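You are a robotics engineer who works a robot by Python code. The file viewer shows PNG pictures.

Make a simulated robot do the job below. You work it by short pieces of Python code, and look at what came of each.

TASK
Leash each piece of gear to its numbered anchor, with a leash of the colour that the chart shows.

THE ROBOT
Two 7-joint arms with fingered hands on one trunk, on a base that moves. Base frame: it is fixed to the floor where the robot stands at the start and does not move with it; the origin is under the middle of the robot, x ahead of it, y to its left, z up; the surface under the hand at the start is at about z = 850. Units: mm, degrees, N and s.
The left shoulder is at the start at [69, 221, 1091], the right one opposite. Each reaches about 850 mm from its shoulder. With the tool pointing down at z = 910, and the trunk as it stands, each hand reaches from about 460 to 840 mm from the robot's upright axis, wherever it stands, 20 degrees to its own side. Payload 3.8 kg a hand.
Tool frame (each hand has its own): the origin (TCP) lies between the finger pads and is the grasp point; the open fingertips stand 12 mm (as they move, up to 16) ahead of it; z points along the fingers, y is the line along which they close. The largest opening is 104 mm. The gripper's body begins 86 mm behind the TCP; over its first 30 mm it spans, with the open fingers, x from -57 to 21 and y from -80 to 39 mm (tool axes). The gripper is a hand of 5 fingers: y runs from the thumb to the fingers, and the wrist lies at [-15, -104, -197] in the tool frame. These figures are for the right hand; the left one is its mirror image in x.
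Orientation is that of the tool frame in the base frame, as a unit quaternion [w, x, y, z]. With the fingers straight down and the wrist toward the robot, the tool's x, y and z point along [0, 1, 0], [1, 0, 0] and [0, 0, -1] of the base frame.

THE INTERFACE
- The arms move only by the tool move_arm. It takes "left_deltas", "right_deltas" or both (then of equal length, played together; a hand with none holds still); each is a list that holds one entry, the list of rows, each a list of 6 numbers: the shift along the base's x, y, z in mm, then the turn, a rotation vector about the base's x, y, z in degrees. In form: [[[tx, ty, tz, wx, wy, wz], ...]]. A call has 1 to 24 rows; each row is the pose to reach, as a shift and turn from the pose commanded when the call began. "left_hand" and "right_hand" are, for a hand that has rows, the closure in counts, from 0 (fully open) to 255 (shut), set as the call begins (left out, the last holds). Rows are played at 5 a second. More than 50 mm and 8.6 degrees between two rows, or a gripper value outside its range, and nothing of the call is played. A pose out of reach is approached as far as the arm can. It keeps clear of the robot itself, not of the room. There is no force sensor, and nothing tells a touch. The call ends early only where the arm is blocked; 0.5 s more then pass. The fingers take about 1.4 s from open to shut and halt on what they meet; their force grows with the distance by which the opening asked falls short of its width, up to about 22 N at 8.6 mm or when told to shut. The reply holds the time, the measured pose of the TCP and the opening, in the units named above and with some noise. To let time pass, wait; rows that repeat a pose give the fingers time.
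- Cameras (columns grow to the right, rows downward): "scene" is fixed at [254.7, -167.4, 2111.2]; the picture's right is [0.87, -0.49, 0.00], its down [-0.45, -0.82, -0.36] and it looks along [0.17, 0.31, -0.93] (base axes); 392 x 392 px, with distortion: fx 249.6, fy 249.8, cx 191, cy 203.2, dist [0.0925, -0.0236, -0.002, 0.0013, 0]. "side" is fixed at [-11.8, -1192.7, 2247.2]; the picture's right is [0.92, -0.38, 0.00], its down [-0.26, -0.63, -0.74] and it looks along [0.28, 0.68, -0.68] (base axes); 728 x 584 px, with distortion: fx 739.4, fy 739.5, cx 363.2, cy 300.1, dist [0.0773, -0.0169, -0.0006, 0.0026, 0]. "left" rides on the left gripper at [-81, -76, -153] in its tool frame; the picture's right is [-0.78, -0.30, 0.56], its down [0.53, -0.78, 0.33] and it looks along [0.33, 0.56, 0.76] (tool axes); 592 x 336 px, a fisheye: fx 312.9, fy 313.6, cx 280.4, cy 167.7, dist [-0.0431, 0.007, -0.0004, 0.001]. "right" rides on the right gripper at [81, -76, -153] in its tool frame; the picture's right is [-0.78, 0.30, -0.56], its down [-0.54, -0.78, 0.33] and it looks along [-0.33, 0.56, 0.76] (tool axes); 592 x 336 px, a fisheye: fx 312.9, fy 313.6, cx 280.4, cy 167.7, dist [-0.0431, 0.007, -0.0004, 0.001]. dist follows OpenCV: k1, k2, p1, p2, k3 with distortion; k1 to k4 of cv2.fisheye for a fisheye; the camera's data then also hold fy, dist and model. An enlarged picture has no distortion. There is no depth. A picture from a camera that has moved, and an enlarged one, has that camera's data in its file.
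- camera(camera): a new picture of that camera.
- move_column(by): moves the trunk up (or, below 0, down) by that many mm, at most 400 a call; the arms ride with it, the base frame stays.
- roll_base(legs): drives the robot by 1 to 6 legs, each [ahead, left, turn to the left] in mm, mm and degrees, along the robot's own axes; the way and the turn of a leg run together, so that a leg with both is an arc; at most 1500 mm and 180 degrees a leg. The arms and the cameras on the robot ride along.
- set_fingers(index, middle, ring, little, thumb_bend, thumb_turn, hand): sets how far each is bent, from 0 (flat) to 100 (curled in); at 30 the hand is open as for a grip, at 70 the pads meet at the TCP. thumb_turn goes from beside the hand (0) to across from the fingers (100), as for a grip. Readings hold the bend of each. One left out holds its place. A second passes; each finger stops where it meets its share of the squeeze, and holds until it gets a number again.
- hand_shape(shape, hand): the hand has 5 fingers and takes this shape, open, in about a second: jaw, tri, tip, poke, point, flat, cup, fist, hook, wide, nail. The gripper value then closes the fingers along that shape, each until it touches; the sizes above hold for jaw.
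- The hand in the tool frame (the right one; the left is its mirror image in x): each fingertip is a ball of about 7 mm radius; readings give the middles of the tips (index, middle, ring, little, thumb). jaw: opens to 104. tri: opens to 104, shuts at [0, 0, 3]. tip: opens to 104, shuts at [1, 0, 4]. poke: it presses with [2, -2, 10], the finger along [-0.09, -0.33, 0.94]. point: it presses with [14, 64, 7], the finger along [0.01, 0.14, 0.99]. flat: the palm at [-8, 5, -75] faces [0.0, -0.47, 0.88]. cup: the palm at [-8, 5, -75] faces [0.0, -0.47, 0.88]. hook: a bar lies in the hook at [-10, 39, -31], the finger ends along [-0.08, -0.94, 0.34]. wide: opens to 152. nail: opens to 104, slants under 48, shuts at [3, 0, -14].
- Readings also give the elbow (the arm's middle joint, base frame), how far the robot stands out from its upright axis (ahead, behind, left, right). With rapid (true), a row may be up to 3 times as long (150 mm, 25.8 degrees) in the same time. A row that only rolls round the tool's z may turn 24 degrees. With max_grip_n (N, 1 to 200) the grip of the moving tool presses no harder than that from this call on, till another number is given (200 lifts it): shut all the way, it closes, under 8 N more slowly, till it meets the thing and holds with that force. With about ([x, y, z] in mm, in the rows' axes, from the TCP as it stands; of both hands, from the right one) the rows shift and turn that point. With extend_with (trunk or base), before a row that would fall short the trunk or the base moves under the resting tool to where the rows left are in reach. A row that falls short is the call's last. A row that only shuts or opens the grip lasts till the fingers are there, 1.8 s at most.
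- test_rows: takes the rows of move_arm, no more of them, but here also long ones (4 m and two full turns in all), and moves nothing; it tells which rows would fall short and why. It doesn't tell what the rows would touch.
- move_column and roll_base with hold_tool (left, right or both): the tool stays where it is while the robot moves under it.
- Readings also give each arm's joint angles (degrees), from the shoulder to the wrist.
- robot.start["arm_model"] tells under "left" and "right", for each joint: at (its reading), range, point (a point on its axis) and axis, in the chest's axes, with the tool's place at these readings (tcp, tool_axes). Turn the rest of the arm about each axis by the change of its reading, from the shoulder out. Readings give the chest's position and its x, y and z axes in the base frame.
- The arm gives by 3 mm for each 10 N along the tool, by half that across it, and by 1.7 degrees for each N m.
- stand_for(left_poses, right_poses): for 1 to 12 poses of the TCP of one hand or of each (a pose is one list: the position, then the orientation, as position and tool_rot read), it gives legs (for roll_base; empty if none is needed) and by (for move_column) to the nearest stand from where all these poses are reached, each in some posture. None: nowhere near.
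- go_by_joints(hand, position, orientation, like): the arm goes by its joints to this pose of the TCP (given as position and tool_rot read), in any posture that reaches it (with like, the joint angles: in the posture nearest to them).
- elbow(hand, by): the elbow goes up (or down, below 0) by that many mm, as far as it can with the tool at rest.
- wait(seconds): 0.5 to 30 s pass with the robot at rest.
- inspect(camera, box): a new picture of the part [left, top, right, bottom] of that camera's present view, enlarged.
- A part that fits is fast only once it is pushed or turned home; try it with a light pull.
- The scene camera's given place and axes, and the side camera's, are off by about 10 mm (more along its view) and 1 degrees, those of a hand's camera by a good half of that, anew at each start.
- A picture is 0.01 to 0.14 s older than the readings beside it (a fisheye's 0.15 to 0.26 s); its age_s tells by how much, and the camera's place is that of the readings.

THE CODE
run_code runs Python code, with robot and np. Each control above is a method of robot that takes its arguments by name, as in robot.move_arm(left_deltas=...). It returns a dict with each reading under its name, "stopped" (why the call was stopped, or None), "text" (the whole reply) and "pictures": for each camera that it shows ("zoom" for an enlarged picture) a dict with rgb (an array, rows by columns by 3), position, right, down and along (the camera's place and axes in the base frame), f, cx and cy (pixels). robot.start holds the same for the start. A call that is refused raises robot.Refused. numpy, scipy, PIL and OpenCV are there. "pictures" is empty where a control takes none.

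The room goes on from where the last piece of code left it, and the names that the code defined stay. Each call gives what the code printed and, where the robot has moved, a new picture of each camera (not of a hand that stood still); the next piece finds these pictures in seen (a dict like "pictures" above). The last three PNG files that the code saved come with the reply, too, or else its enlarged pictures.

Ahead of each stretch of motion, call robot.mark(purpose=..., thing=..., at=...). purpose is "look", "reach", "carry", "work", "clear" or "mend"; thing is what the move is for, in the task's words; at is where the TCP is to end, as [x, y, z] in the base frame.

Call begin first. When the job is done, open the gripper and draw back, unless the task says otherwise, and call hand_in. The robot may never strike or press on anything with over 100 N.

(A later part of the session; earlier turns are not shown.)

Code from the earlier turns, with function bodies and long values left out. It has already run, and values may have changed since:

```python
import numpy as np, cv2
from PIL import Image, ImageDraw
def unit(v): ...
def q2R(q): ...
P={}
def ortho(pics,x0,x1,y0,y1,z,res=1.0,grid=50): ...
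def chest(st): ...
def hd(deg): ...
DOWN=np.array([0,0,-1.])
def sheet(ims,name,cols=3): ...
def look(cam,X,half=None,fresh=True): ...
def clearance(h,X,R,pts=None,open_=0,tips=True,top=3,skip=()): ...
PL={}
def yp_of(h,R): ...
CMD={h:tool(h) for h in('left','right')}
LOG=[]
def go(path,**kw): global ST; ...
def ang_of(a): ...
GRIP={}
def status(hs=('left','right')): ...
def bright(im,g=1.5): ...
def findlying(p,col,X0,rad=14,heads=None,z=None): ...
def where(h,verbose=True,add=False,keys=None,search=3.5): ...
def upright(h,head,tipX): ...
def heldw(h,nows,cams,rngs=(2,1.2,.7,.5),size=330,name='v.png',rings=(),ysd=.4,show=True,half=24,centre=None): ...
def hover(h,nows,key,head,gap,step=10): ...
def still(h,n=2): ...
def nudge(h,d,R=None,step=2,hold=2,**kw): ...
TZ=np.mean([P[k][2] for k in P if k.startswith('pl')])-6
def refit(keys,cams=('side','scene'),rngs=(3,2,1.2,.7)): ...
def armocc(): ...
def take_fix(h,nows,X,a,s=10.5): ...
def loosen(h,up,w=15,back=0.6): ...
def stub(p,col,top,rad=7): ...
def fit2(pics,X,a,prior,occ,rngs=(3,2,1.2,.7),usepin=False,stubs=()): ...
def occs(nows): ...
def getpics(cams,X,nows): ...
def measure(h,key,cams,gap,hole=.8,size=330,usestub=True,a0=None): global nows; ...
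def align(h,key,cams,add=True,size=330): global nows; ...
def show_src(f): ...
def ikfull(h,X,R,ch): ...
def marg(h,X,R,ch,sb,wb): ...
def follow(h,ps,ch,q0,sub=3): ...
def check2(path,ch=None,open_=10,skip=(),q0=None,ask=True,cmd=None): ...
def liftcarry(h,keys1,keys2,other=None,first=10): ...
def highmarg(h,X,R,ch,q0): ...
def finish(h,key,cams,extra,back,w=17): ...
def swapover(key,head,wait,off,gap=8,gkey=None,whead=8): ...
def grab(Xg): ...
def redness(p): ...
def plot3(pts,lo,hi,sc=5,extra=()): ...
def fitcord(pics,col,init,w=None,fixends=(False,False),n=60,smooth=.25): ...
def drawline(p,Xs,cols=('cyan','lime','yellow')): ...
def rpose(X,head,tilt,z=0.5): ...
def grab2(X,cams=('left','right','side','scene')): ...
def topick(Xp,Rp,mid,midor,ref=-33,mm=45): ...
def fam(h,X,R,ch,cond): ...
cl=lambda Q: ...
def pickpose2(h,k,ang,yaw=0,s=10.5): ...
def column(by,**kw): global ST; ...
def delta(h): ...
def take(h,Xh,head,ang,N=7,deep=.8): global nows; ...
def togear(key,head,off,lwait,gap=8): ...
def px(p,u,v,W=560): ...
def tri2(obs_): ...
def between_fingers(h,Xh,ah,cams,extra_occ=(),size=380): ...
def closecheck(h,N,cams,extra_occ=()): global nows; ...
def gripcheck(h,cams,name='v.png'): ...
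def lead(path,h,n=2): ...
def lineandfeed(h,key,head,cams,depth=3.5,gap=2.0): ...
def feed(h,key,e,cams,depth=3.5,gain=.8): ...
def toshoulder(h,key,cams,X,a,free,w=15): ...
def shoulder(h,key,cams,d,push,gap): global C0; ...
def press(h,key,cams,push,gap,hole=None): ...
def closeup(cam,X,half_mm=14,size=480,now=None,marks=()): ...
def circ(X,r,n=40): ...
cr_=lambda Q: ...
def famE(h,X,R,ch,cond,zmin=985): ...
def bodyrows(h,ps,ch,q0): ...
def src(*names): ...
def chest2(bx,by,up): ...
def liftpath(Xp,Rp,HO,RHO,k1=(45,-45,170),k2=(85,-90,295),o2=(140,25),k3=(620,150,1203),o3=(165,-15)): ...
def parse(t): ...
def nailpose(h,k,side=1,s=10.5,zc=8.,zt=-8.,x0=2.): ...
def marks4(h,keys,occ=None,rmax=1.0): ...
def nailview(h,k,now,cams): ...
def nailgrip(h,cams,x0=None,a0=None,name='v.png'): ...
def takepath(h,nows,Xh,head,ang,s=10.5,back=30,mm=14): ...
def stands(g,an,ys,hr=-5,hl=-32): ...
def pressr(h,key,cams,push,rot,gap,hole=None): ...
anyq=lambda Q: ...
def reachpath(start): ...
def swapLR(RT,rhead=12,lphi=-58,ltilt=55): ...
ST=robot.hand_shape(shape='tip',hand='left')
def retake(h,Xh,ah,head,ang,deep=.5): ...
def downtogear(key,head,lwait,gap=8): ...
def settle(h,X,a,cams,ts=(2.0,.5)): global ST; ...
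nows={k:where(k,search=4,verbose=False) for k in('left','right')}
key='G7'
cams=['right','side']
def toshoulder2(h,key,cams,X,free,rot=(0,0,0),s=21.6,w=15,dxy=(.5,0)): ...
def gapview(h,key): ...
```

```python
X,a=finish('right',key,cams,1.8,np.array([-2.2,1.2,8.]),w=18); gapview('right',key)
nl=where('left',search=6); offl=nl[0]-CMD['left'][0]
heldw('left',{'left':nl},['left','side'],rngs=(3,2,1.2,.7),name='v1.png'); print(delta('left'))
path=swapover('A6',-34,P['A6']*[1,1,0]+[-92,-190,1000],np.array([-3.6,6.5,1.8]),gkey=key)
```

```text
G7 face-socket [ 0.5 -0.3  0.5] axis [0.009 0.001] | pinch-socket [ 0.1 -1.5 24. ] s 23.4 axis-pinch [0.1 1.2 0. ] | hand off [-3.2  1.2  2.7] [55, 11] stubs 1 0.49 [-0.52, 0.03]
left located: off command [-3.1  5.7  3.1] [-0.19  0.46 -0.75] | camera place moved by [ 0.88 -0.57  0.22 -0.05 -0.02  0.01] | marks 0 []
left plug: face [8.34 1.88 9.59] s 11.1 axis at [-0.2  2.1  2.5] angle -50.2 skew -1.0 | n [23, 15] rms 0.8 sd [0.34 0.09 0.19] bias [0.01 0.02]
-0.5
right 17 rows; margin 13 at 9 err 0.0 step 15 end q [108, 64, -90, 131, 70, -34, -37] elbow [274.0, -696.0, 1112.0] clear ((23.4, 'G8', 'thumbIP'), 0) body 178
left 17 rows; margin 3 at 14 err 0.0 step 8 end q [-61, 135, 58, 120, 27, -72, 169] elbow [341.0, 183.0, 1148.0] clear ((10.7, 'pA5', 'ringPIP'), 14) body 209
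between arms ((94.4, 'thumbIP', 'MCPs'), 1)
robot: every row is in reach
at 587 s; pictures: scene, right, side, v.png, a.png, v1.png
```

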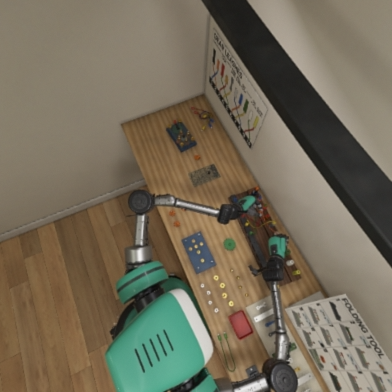

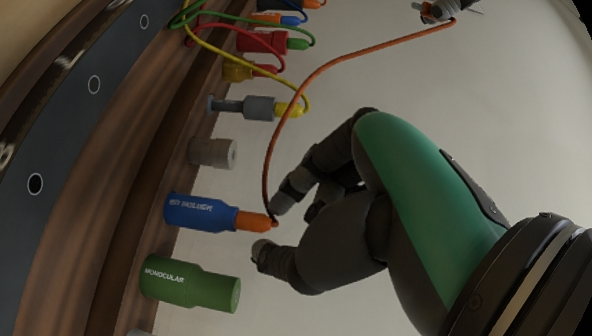

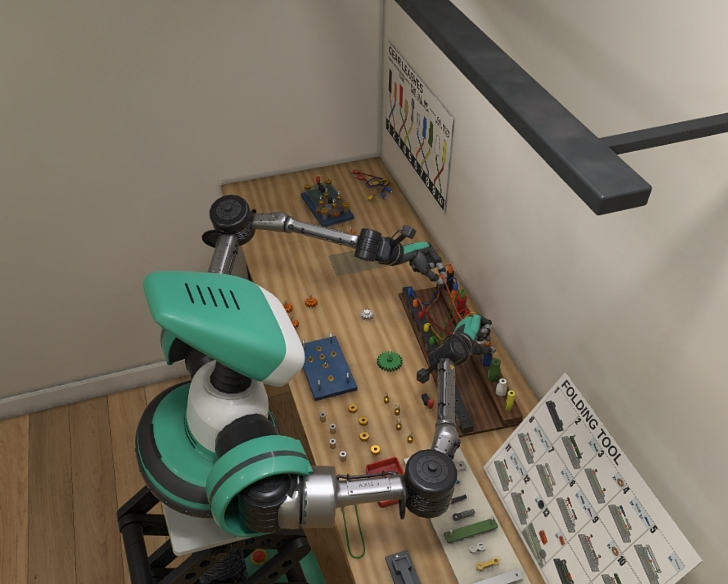

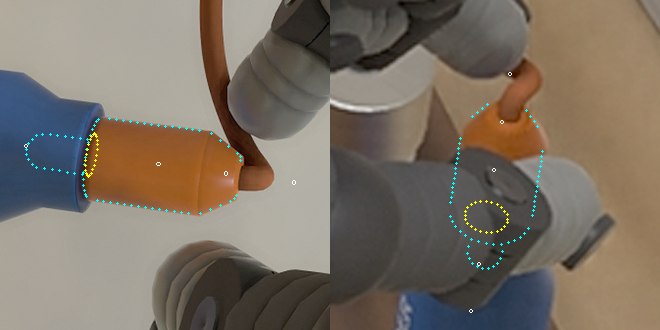

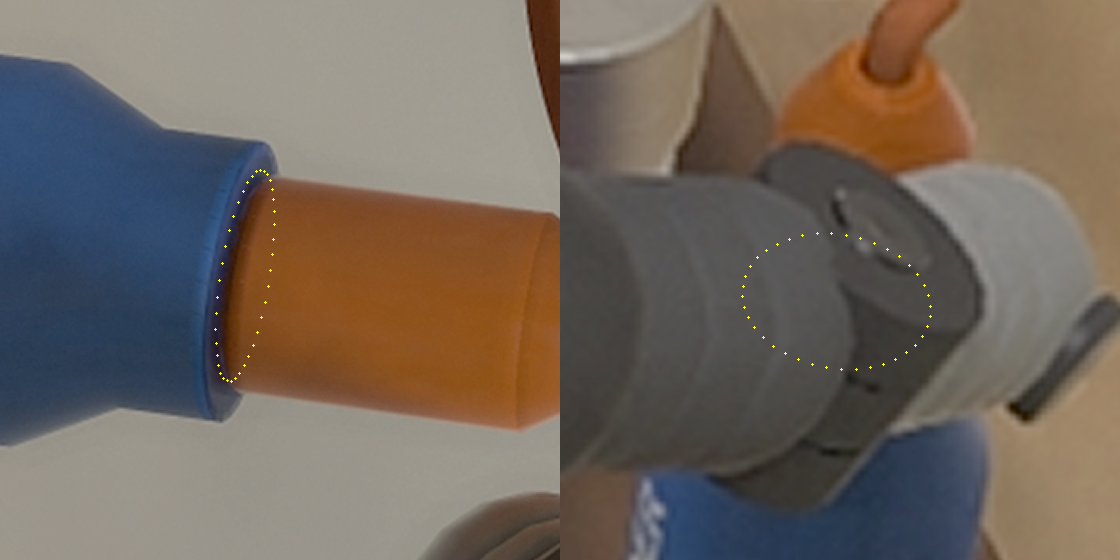

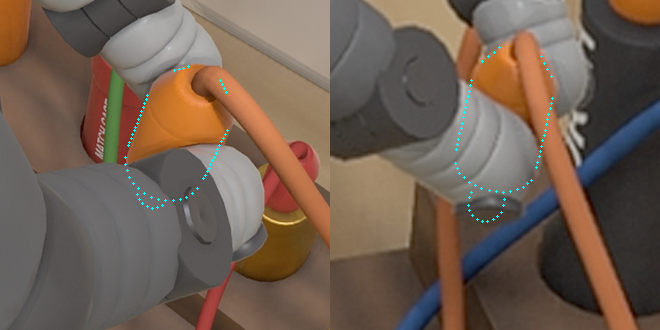

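```python
ch=chest(ST)
for hl in(-34,-38,-42):
    X,R=upright('left',hl,P['A6']+[0,0,-3]); print(hl,famE('left',X,R,ch,cl),clearance('left',X,R,open_=4,skip=('bar',),top=3),clearance('left',X+[0,0,4],R,open_=4,skip=('bar',),top=1))
```

```text
-34 (2, [-64, 133, 59, 121, 24, -72, 169], [337, 190, 1137], 207) [(3.7, 'pA5', 'midPIP'), (27.7, 'green shaft', 'palm'), (31.4, 'board', 'indextip')] [(6.5, 'pA5', 'midPIP')]
-38 (3, [-63, 131, 58, 121, 23, -67, 166], [328, 199, 1137], 213) [(1.7, 'pA5', 'midPIP'), (30.8, 'board', 'litPIP'), (31.1, 'green shaft', 'palm')] [(4.9, 'pA5', 'midPIP')]
-42 (5, [-58, 131, 52, 121, 22, -61, 167], [323, 201, 1154], 219) [(0.2, 'pA5', 'midPIP'), (28.9, 'board', 'litPIP'), (32.7, 'table', 'litPIP')] [(3.8, 'pA5', 'midPIP')]
at 587 s; pictures: none, as the robot has not moved
```

```python
HL=-36
path=swapover('A6',HL,P['A6']*[1,1,0]+[-92,-190,1000],np.array([-3.6,6.5,1.8]),gkey=key)
robot.mark(purpose='carry',thing='orange leash plug to anchor 6',at=(P['A6']+[0,0,28]).round(1).tolist())
go(path); key='A6'; cams=['left','side','right']
e=align('left',key,cams,size=400); status(['left'])
```

```text
right 17 rows; margin 13 at 9 err 0.0 step 15 end q [108, 64, -90, 131, 70, -34, -37] elbow [274.0, -696.0, 1112.0] clear ((23.4, 'G8', 'thumbIP'), 0) body 178
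left 17 rows; margin 4 at 14 err 0.0 step 8 end q [-60, 134, 57, 120, 26, -69, 168] elbow [337.0, 187.0, 1149.0] clear ((8.9, 'pA5', 'ringPIP'), 14) body 211
between arms ((94.4, 'thumbIP', 'MCPs'), 1)
robot: every row is in reach
left located: off command [-4.4  6.7  2.3] [ 0.05  0.33 -0.69] | camera place moved by [-0.65 -0.48  0.75 -0.08 -0.09 -0.07] | marks 5 [0.05 0.14 0.03 0.07 0.08]
left plug s 9.7 axis at [0.  1.3 3.4] angle -50.8 skew -2.8 [23, 26, 19] 0.82 [-0.88, 0.02] | tip-socket [-1.57 -1.16  9.14] [-0.033 -0.019]
left cmd [657.4 -99.2 907.9] read off [-2.4  6.3  2.1] [ 0.   0.3 -0.8] cam off [-3.8  7.2  1.5] [ 0.1  0.4 -0.6] w 5.2 q [-56, 134, 54, 122, 27, -67, 169] elbow [330, 190, 1158]
at 591 s; pictures: scene, right, left, side, v.png
```

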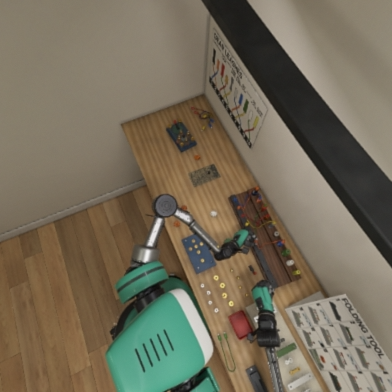

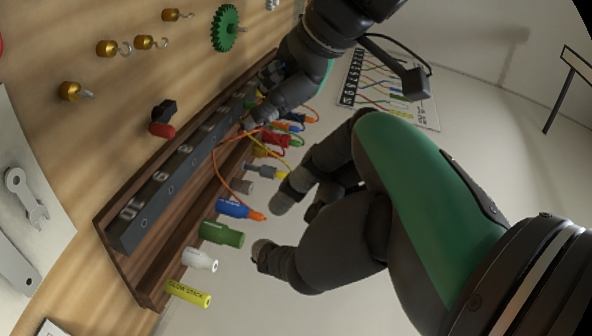

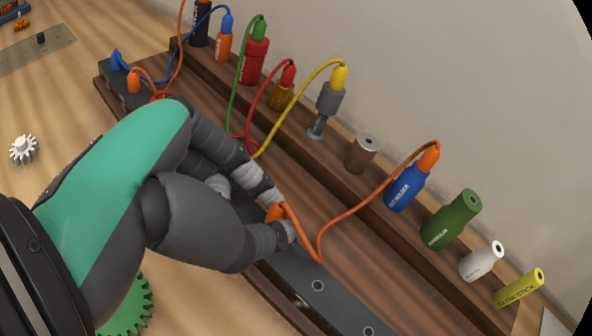

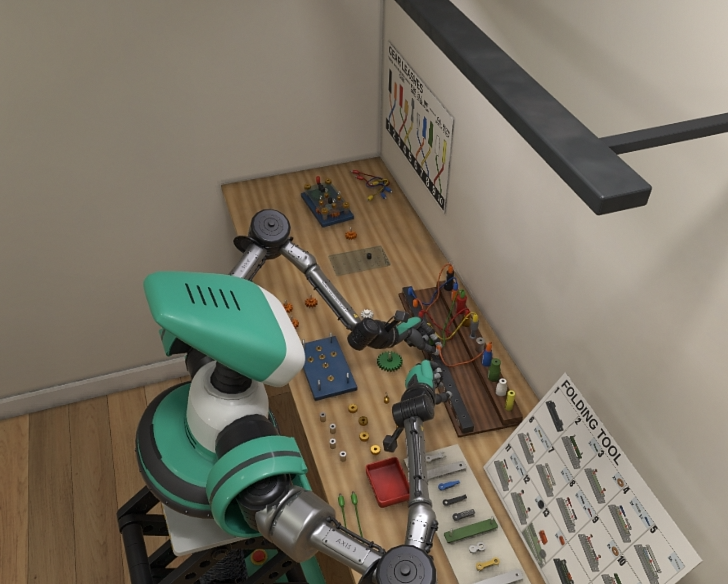

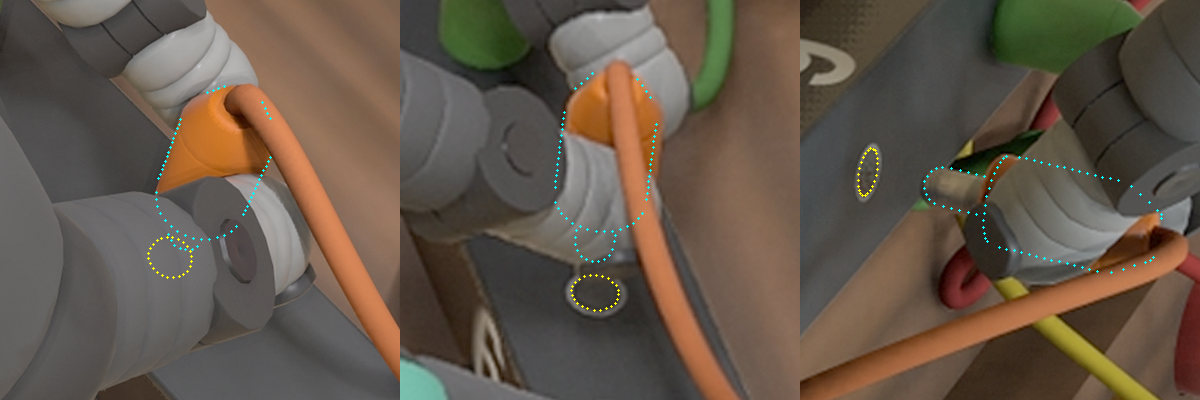

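```python
GRIP['left']=(GRIP['left'][0]+[.2,.3,.3],unit([np.sin(np.radians(49.5)),-.025,np.cos(np.radians(49.5))]))
hover('left',nows,key,HL,2.6); e=align('left',key,cams,size=400); status(['left'])
```

```text
left located: off command [-3.3  6.1  2. ] [-0.27  0.22 -0.31] | camera place moved by [ 0.01  0.23 -0.14  0.01  0.03  0.03] | marks 5 [0.05 0.07 0.05 0.03 0.1 ]
left plug s 10.1 axis at [-0.   1.5  3.4] angle -49.9 skew -1.9 [23, 25, 24] 0.8 [-2.07, 0.01] | tip-socket [ 1.29 -0.73  2.2 ] [-0.008 -0.007]
left cmd [658.4 -98.6 901.8] read off [-3.2  4.7  2.8] [-0.4  0.2 -0.4] cam off [-3.3  5.9  2.1] [-0.3  0.2 -0.3] w 5.2 q [-58, 134, 53, 121, 26, -68, 170] elbow [336, 187, 1157]
at 592 s; pictures: scene, left, side, v.png
```

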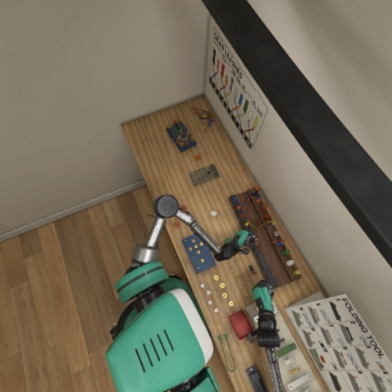

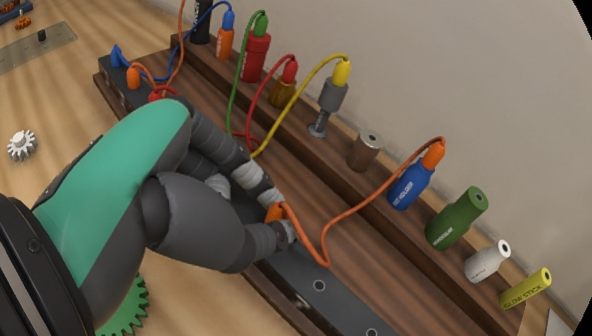

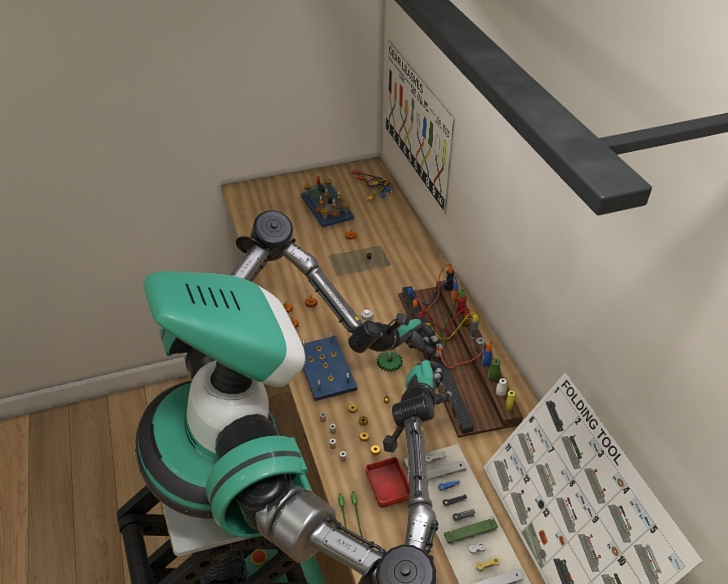

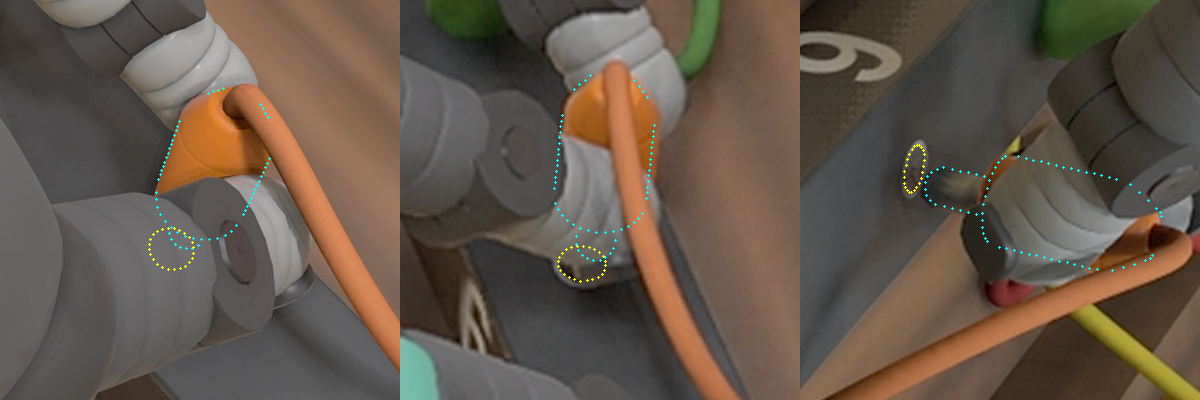

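```python
X,a=feed('left',key,np.array([1.7,-.8,2.2]),cams,depth=3.7)
def pinview(key):
    ims=[closeup('right',P[key]+[0,0,5],half_mm=14,size=520,now=nows['right'],marks=[(circ(P[key],3.1),'yellow'),(circ(P[key]+[0,0,8],6),'cyan')]),closeup('side',P[key]+[0,0,12],half_mm=20,size=520,marks=[(circ(P[key]+[0,0,8+16],6),'cyan'),(circ(P[key]+[0,0,8+21],3),'cyan')])]; sheet([i for i in ims if i is not None],'a.png',2)
pinview(key); print(ST['left_joint angles'])
```

```text
A6 face-socket [1.  0.5 7.3] axis [-0.012  0.01 ] | pinch-socket [-0.  -0.1 17.5] s 10.2 axis-pinch [ 1.2  0.5 -0. ] | hand off [-2.8  6.5  3. ] [24, 26, 5] stubs 0 0.74 [-3.02, -0.01]
[-58.1, 134.5, 53.0, 120.9, 25.1, -68.2, 170.5]
at 593 s; pictures: scene, left, side, v.png, a.png
```

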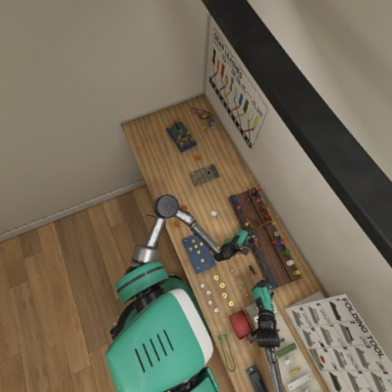

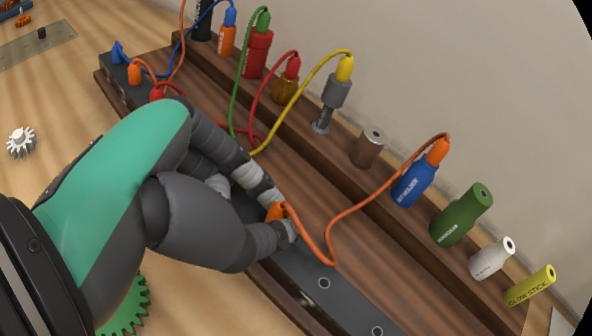

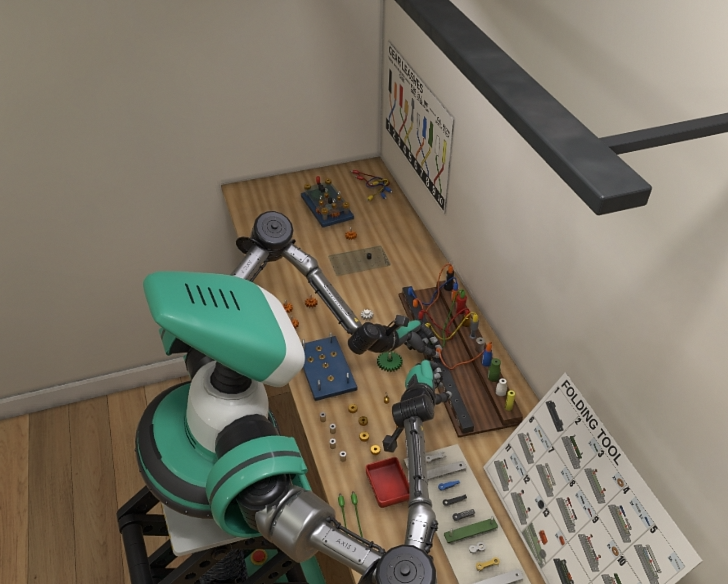

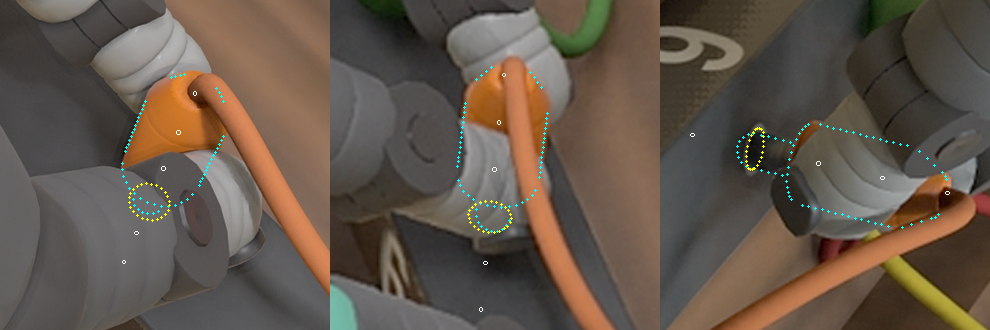

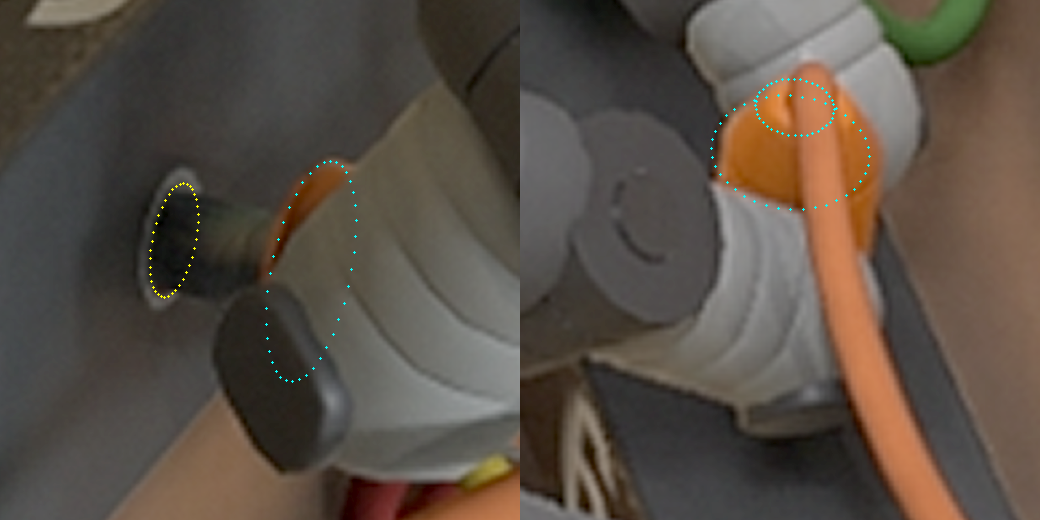

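```python
X=np.r_[X[:2],P[key][2]+7.5]
X,a=toshoulder2('left',key,cams,X,(-3.2,6.3,2.0),rot=-3.5*unit(np.cross(DOWN,hd(HL))),s=21.8,dxy=(0,0))
```

```text
up [ 0.4  0.2 12. ]
A6 face-socket [0.9 0.9 7. ] axis [ 0.005 -0.002] | pinch-socket [ 2.2 -0.  30.2] s 23.3 axis-pinch [-1.4  1.  -0. ] | hand off [-1.   6.3  3. ] [14, 10, 32] stubs 0 0.67 [1.29, -0.01]
at 596 s; pictures: scene, left, side, v.png
```

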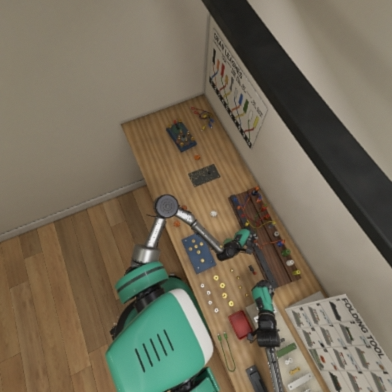

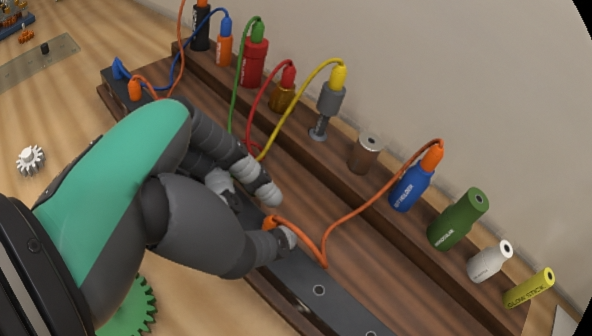

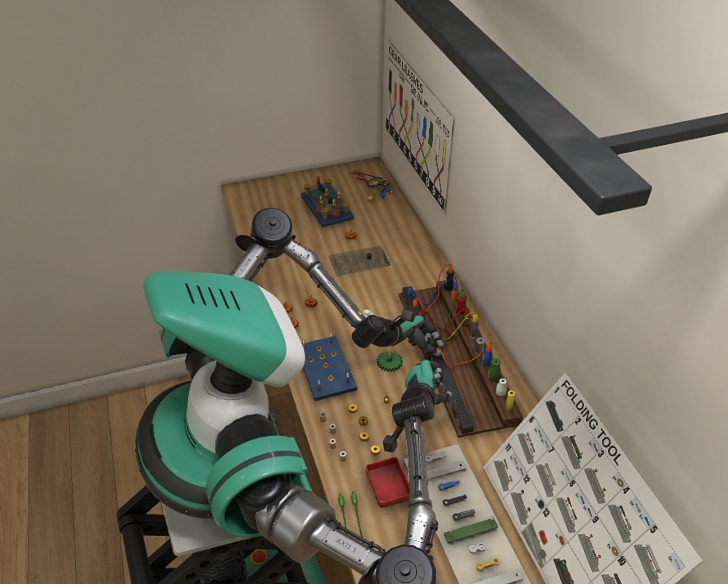

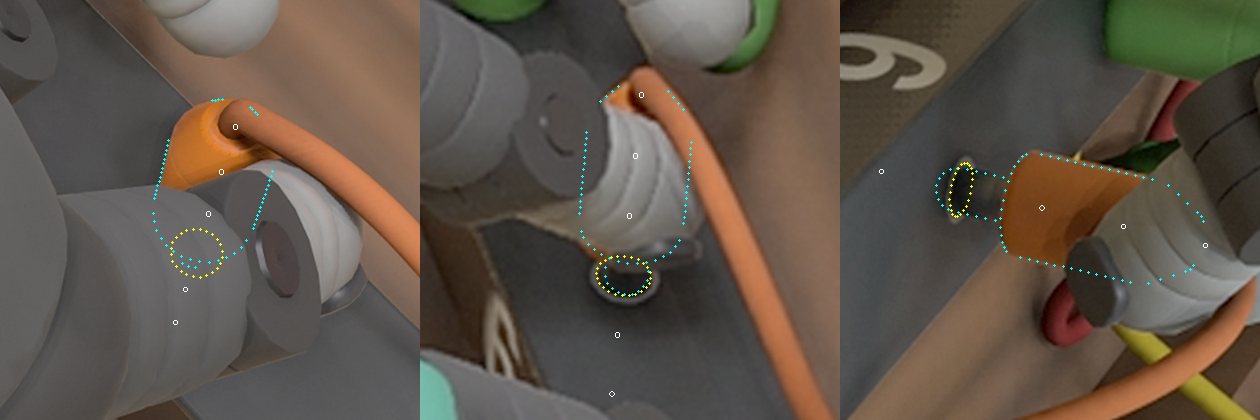

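```python
nudge('left',np.array([-1.8,.2,-1.2]),hold=1)
go({'left':still('left',1)},left_hand=255,max_grip_n=10); print(ST['left_fingertips'][::4]); C0=CMD['left'][0].copy()
X,a=pressr('left',key,cams,(.1,-.3,-3.5),(0,0,0),5.5)
```

```text
[[-2.4, 8.5, 3.4], [-0.2, -8.3, 3.0]]
A6 face-socket [-1.3 -2.   7.4] axis [0.067 0.055] | pinch-socket [-1.  -0.1 27.2] s 19.6 axis-pinch [-1.7 -2.9 -0.3] | hand off [-2.4  6.3  4.6] [0, 18, 33] stubs 0 0.74 [-0.0, -0.0]
[[-1.5, 7.6, 4.7], [-0.1, -8.9, 2.6]] 0.5 [ 0.1 -0.3 -3.5]
at 599 s; pictures: scene, left, side, v.png
```

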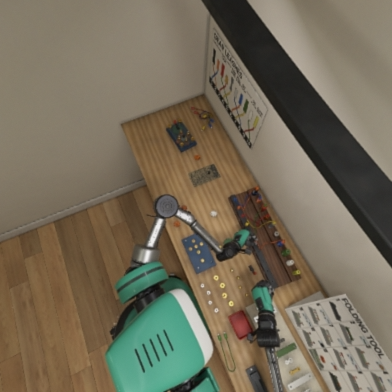

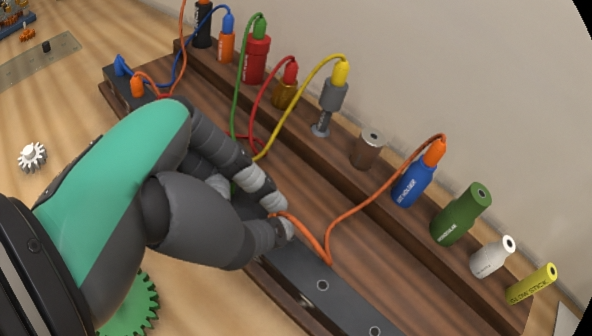

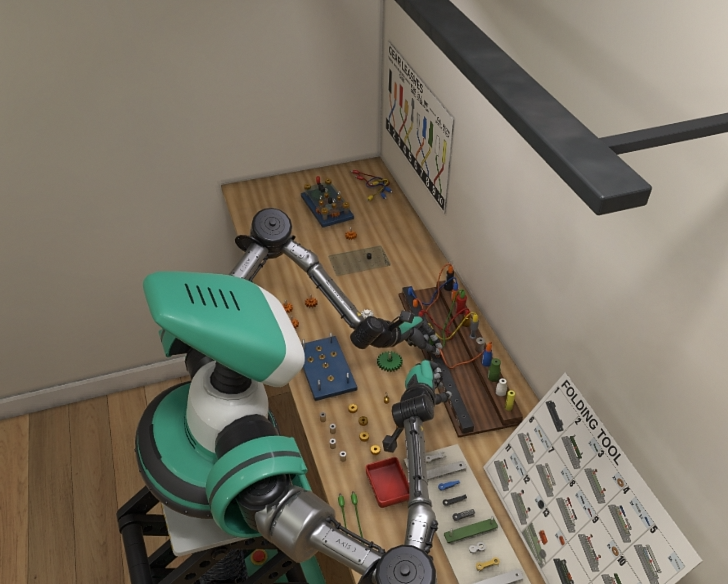

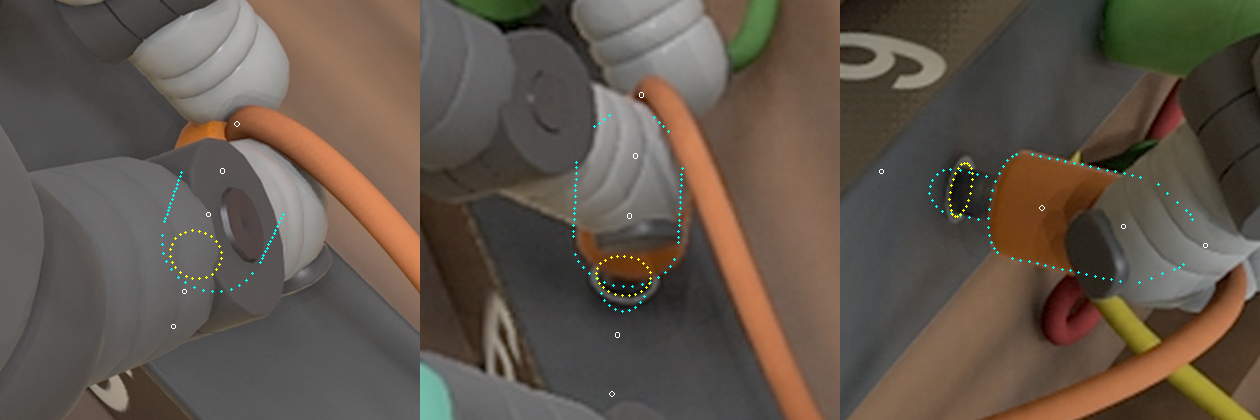

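```python
X,a=pressr('left',key,cams,(.5,-.2,-5.5),(0,0,0),2.5)
```

```text
A6 face-socket [ 0.4 -0.   4. ] axis [-0.021  0.056] | pinch-socket [-1.  -0.4 24.7] s 20.7 axis-pinch [ 1.9 -0.7 -0.1] | hand off [-3.   6.2  7.6] [1, 8, 33] stubs 1 0.78 [-0.26, 0.0]
[[-1.5, 7.6, 4.7], [-0.1, -8.9, 2.6]] 0.5 [ 0.6 -0.5 -9. ]
at 600 s; pictures: scene, side, v.png
```

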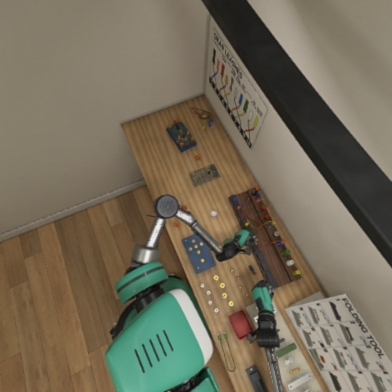

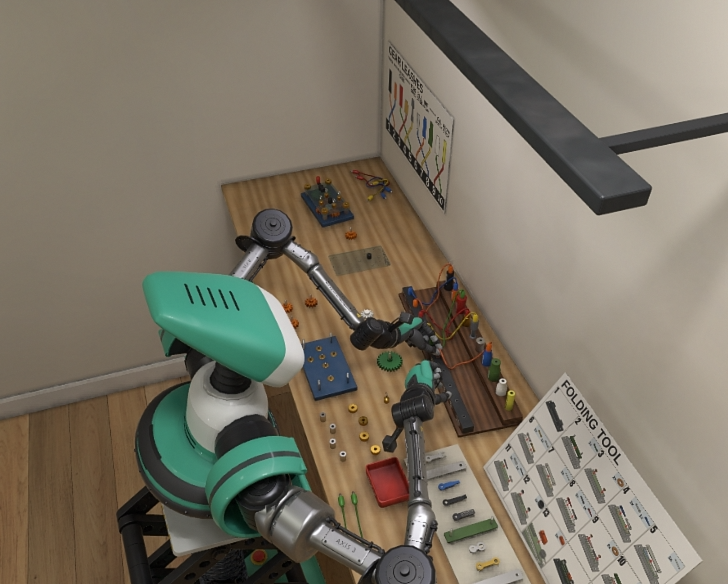

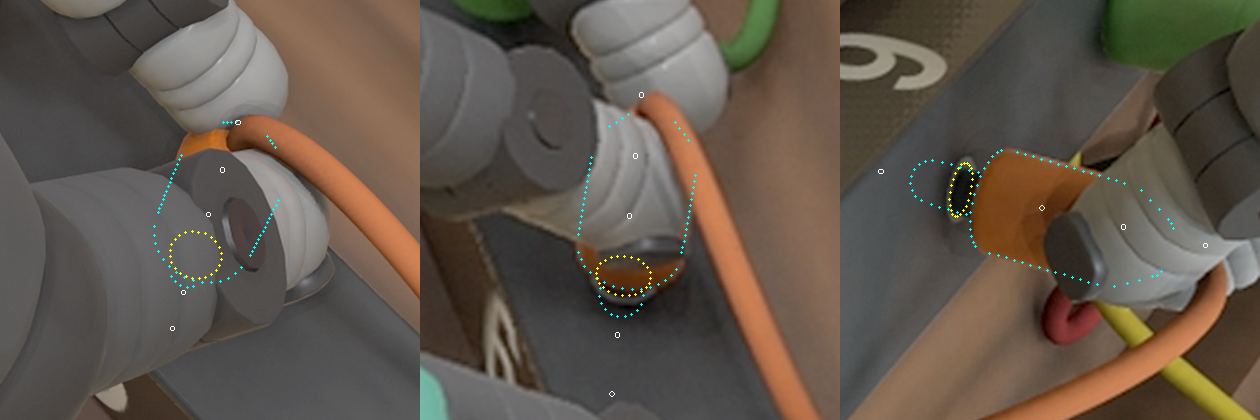

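```python
X,a=pressr('left',key,cams,(-.2,.4,-4.3),(0,0,0),.8)
```

```text
A6 face-socket [ 1.3  1.  -0.6] axis [-0.03   0.009] | pinch-socket [-1.  -0.1 20.9] s 21.5 axis-pinch [ 3.   0.9 -0.1] | hand off [-2.8  6.1  8.2] [2, 8, 33] stubs 0 0.67 [-0.07, -0.0]
[[-1.5, 7.6, 4.7], [-0.1, -8.9, 2.6]] 0.5 [  0.4  -0.1 -13.3]
at 601 s; pictures: scene, left, side, v.png
```

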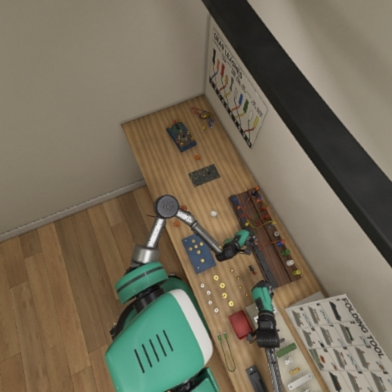

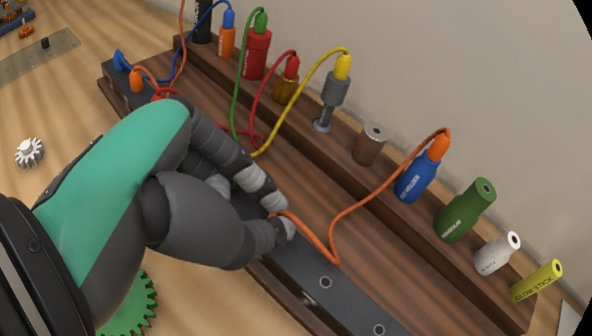

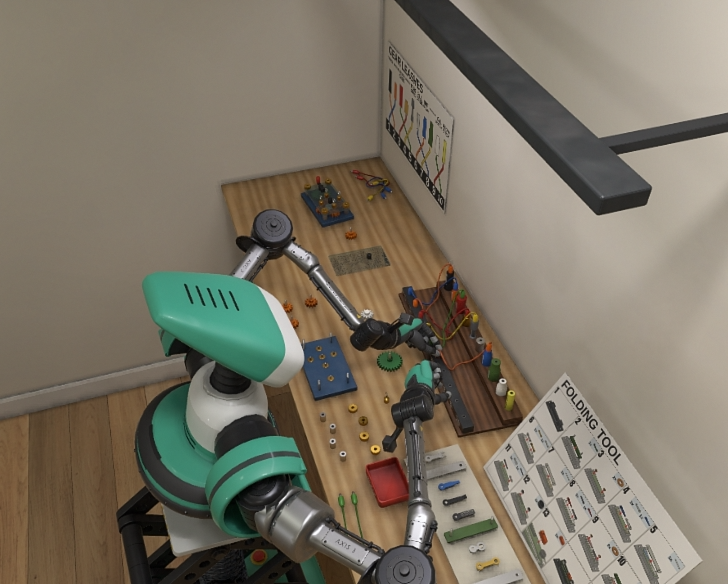

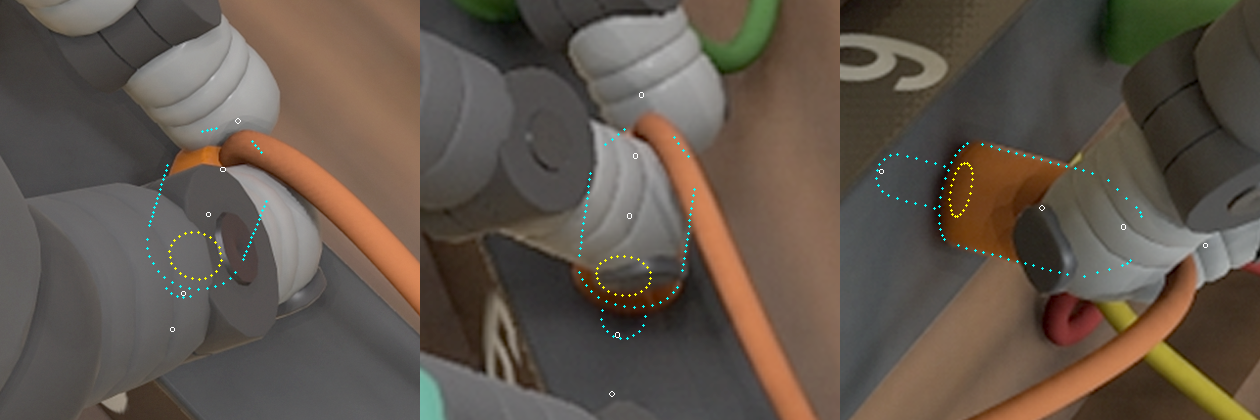

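```python
X,a=finish('left',key,cams,1.0,np.array([.4,0,7.2]),w=17)
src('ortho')
HC=np.array([810,700,TZ+3])
ims=[]
for c,hf in(('side',30),('scene',22)):
    p=look(c,HC,half=hf); ims.append(Image.fromarray(p['rgb']).resize((800,800),Image.BICUBIC))
sheet([bright(i,1.2) for i in ims],'a.png',2)
```

```text
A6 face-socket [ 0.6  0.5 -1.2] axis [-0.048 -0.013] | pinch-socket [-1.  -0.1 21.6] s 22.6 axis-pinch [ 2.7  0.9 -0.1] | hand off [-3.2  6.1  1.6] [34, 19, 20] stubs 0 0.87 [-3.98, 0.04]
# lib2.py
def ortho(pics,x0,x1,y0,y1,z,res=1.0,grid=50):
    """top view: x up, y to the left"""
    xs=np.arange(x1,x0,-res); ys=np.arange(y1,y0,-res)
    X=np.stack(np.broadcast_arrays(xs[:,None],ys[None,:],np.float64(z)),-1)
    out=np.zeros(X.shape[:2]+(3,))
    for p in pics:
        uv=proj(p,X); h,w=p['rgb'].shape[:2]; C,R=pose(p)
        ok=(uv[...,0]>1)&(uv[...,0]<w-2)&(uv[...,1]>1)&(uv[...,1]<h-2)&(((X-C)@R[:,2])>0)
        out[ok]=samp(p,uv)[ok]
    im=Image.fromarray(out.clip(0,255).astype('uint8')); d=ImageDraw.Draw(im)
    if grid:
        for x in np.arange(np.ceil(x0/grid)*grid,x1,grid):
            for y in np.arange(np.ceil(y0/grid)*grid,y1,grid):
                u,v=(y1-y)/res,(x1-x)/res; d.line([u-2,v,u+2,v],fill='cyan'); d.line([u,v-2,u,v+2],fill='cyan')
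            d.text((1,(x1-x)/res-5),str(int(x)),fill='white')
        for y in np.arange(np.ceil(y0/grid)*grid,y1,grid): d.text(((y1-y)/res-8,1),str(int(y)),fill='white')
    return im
at 604 s; pictures: scene, left, side, v.png, a.png
```

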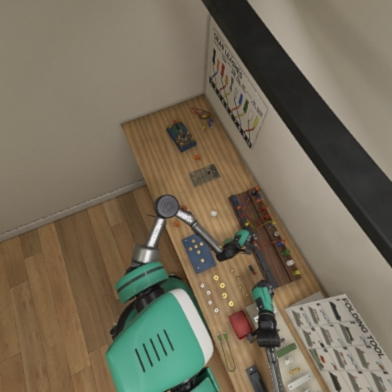

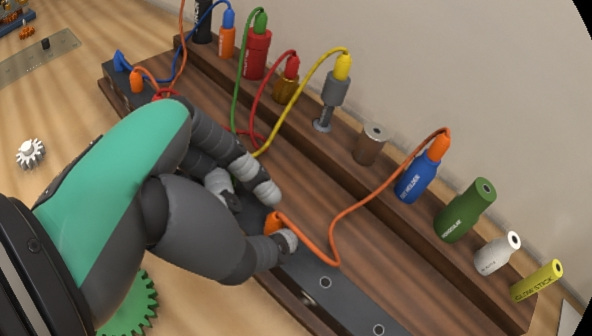

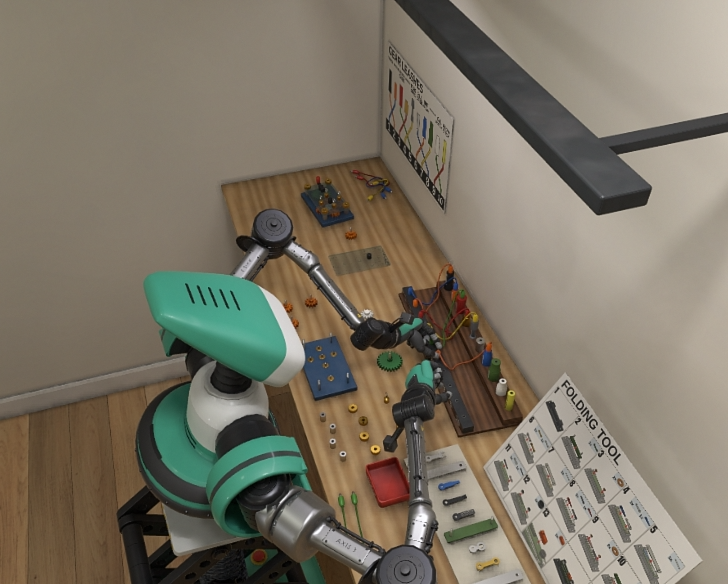

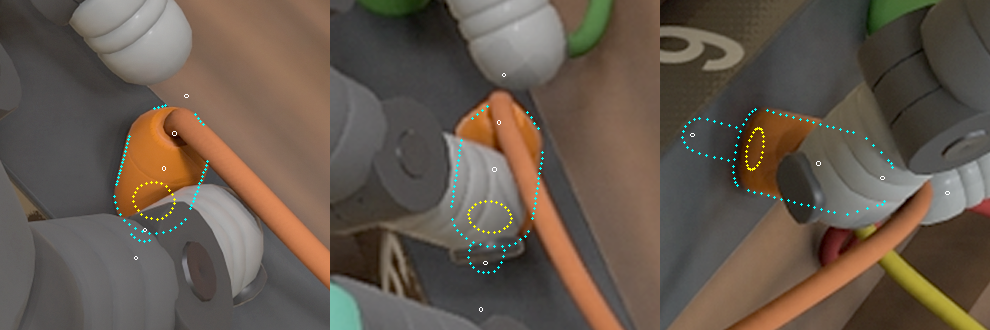

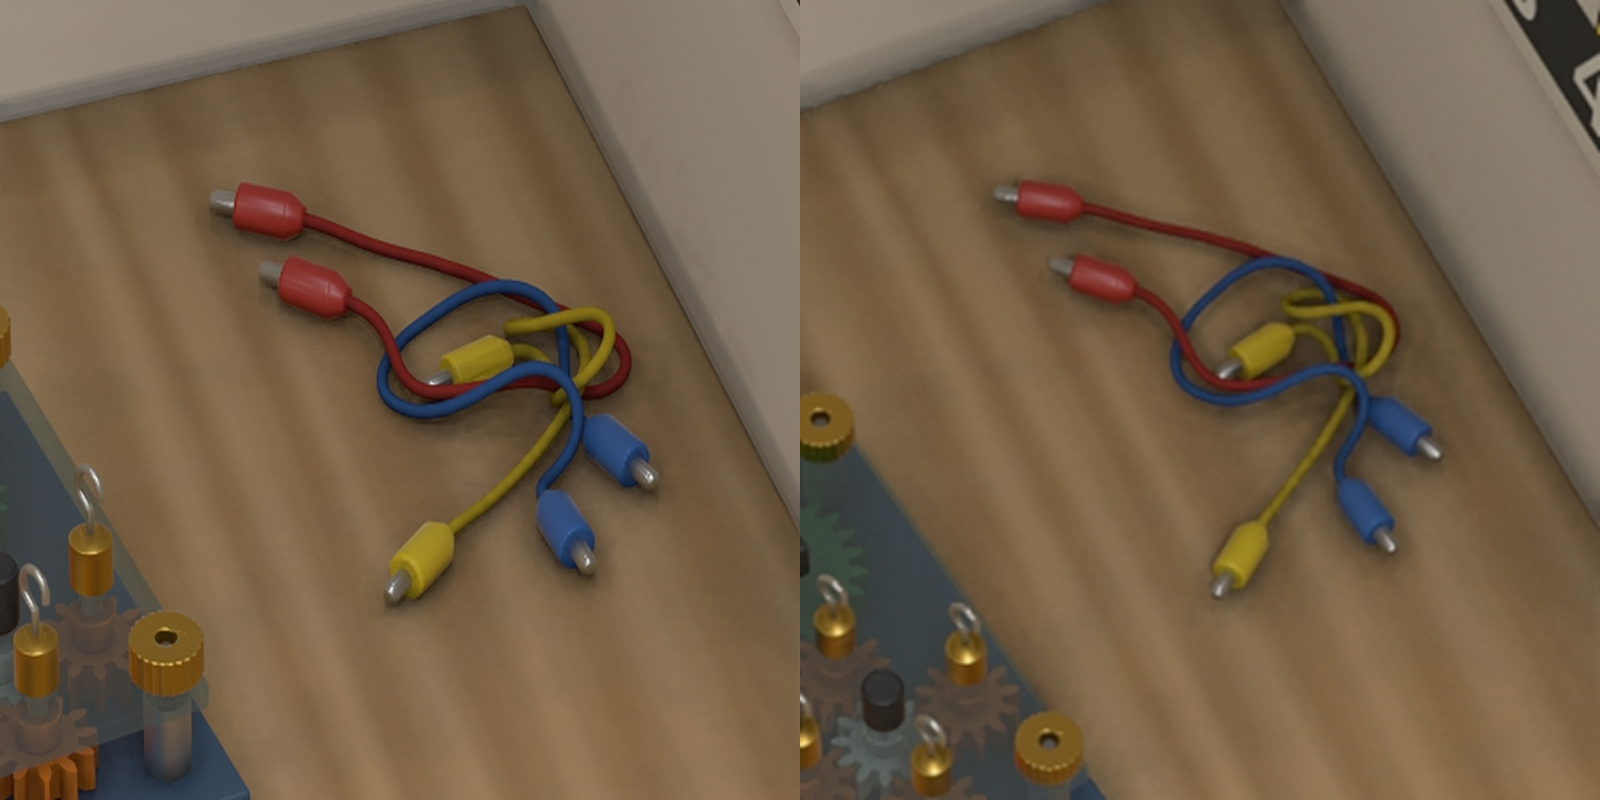

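```python
for i in (0,5,8,67,69,99,101,102,147,149,150):
    d=parse(LOG[i]); print(i,d['time'],d['robot x, y, heading'],round(d['chest position'][2]),np.round(d['left_position']).tolist(),np.round(yp_of('left',q2R(d['left_tool_rot']))).tolist(),np.round(d['left_joint angles']).tolist(),np.round(d['left_elbow']).tolist())
HP={'Y2a':('yellow',(783,633),range(-170,-100,5)),'B2a':('blue',(838,623),range(-125,-60,5)),'B2b':('blue',(868,650),range(-100,-40,5)),'R2a':('red',(800,802),range(100,170,5)),'R2b':('red',(802,765),range(100,170,5))}
for k,(col,g,hs) in HP.items():
    g=np.array([*g,TZ+6]); p=look('side',g,half=30); X,a,s=findlying(p,col,g,rad=12,heads=hs); PL[k]=(X,a); print(k,X.round(),ang_of(a),s)
refit(list(HP))
ps=look('side',HC,half=30); pc=look('scene',HC,half=22)
sheet([bright(ortho([p],740,920,590,850,TZ+4,res=.33,grid=20),1.2) for p in(ps,pc)],'a.png',2)
```

```text
0 4.7 [-1.7, 0.3, -0.0] 1100 [426.0, 604.0, 904.0] [231.0, -45.0] [-3.0, 38.0, 55.0, 111.0, 64.0, -74.0, -79.0] [31.0, 421.0, 878.0]
5 13.9 [-1.7, 0.3, -0.0] 1099 [443.0, 583.0, 862.0] [233.0, -45.0] [-4.0, 33.0, 49.0, 112.0, 58.0, -68.0, -77.0] [25.0, 401.0, 866.0]
8 27.0 [-1.7, 0.3, -0.0] 1101 [578.0, 171.0, 1204.0] [-55.0, 45.0] [-2.0, 133.0, 39.0, 108.0, 100.0, -47.0, 103.0] [139.0, 422.0, 1294.0]
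67 123.4 [71.7, 0.5, 0.1] 1098 [463.0, 495.0, 862.0] [183.0, -45.0] [-25.0, 45.0, 57.0, 106.0, 108.0, -81.0, -122.0] [45.0, 446.0, 931.0]
69 131.1 [71.6, 0.5, 0.1] 1100 [620.0, 85.0, 1215.0] [-50.0, 45.0] [-26.0, 134.0, 76.0, 111.0, 83.0, -73.0, 123.0] [287.0, 411.0, 1264.0]
99 178.4 [71.7, 0.5, 0.1] 1096 [513.0, 771.0, 861.0] [-89.0, -45.0] [-36.0, 72.0, 48.0, 84.0, 45.0, -39.0, -17.0] [109.0, 506.0, 1028.0]
101 182.1 [71.7, 0.5, 0.1] 1095 [530.0, 754.0, 1180.0] [-90.0, -42.0] [-22.0, 99.0, 73.0, 64.0, 62.0, -76.0, -41.0] [192.0, 505.0, 1144.0]
102 185.3 [71.7, 0.5, 0.1] 1102 [563.0, 387.0, 1220.0] [-69.0, 13.0] [-24.0, 108.0, 81.0, 91.0, 93.0, -96.0, 44.0] [222.0, 490.0, 1189.0]
147 294.6 [65.3, -100.3, -0.2] 1031 [804.0, 330.0, 862.0] [203.0, -45.0] [-55.0, 117.0, 63.0, 70.0, 134.0, -32.0, -98.0] [317.0, 370.0, 1053.0]
149 299.0 [65.3, -100.4, -0.2] 1030 [792.0, 308.0, 1163.0] [210.0, -45.0] [-27.0, 135.0, 62.0, 49.0, 124.0, -61.0, -76.0] [332.0, 308.0, 1171.0]
150 302.2 [65.3, -100.3, -0.2] 1030 [655.0, 205.0, 1217.0] [264.0, 5.0] [-8.0, 141.0, 51.0, 59.0, 126.0, -84.0, 9.0] [286.0, 288.0, 1229.0]
Y2a [780. 632. 855.] -150.0 1.02
B2a [833. 623. 855.] -90.0 1.14
B2b [863. 647. 855.] -75.0 1.13
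R2a [796. 803. 855.] 135.0 0.91
R2b [797. 766. 855.] 125.0 0.92
Y2a [780.6 632.2 854.7] -146.3 [54, 63] 0.47
B2a [832.6 623.6 854.8] -89.8 [48, 65] 0.39
B2b [863.  648.2 854.8] -73.3 [51, 63] 0.41
R2a [795.9 802.3 854.7] 136.1 [69, 76] 0.34
R2b [796.9 765.3 854.8] 127.1 [68, 74] 0.3
at 604 s; pictures: a.png
```

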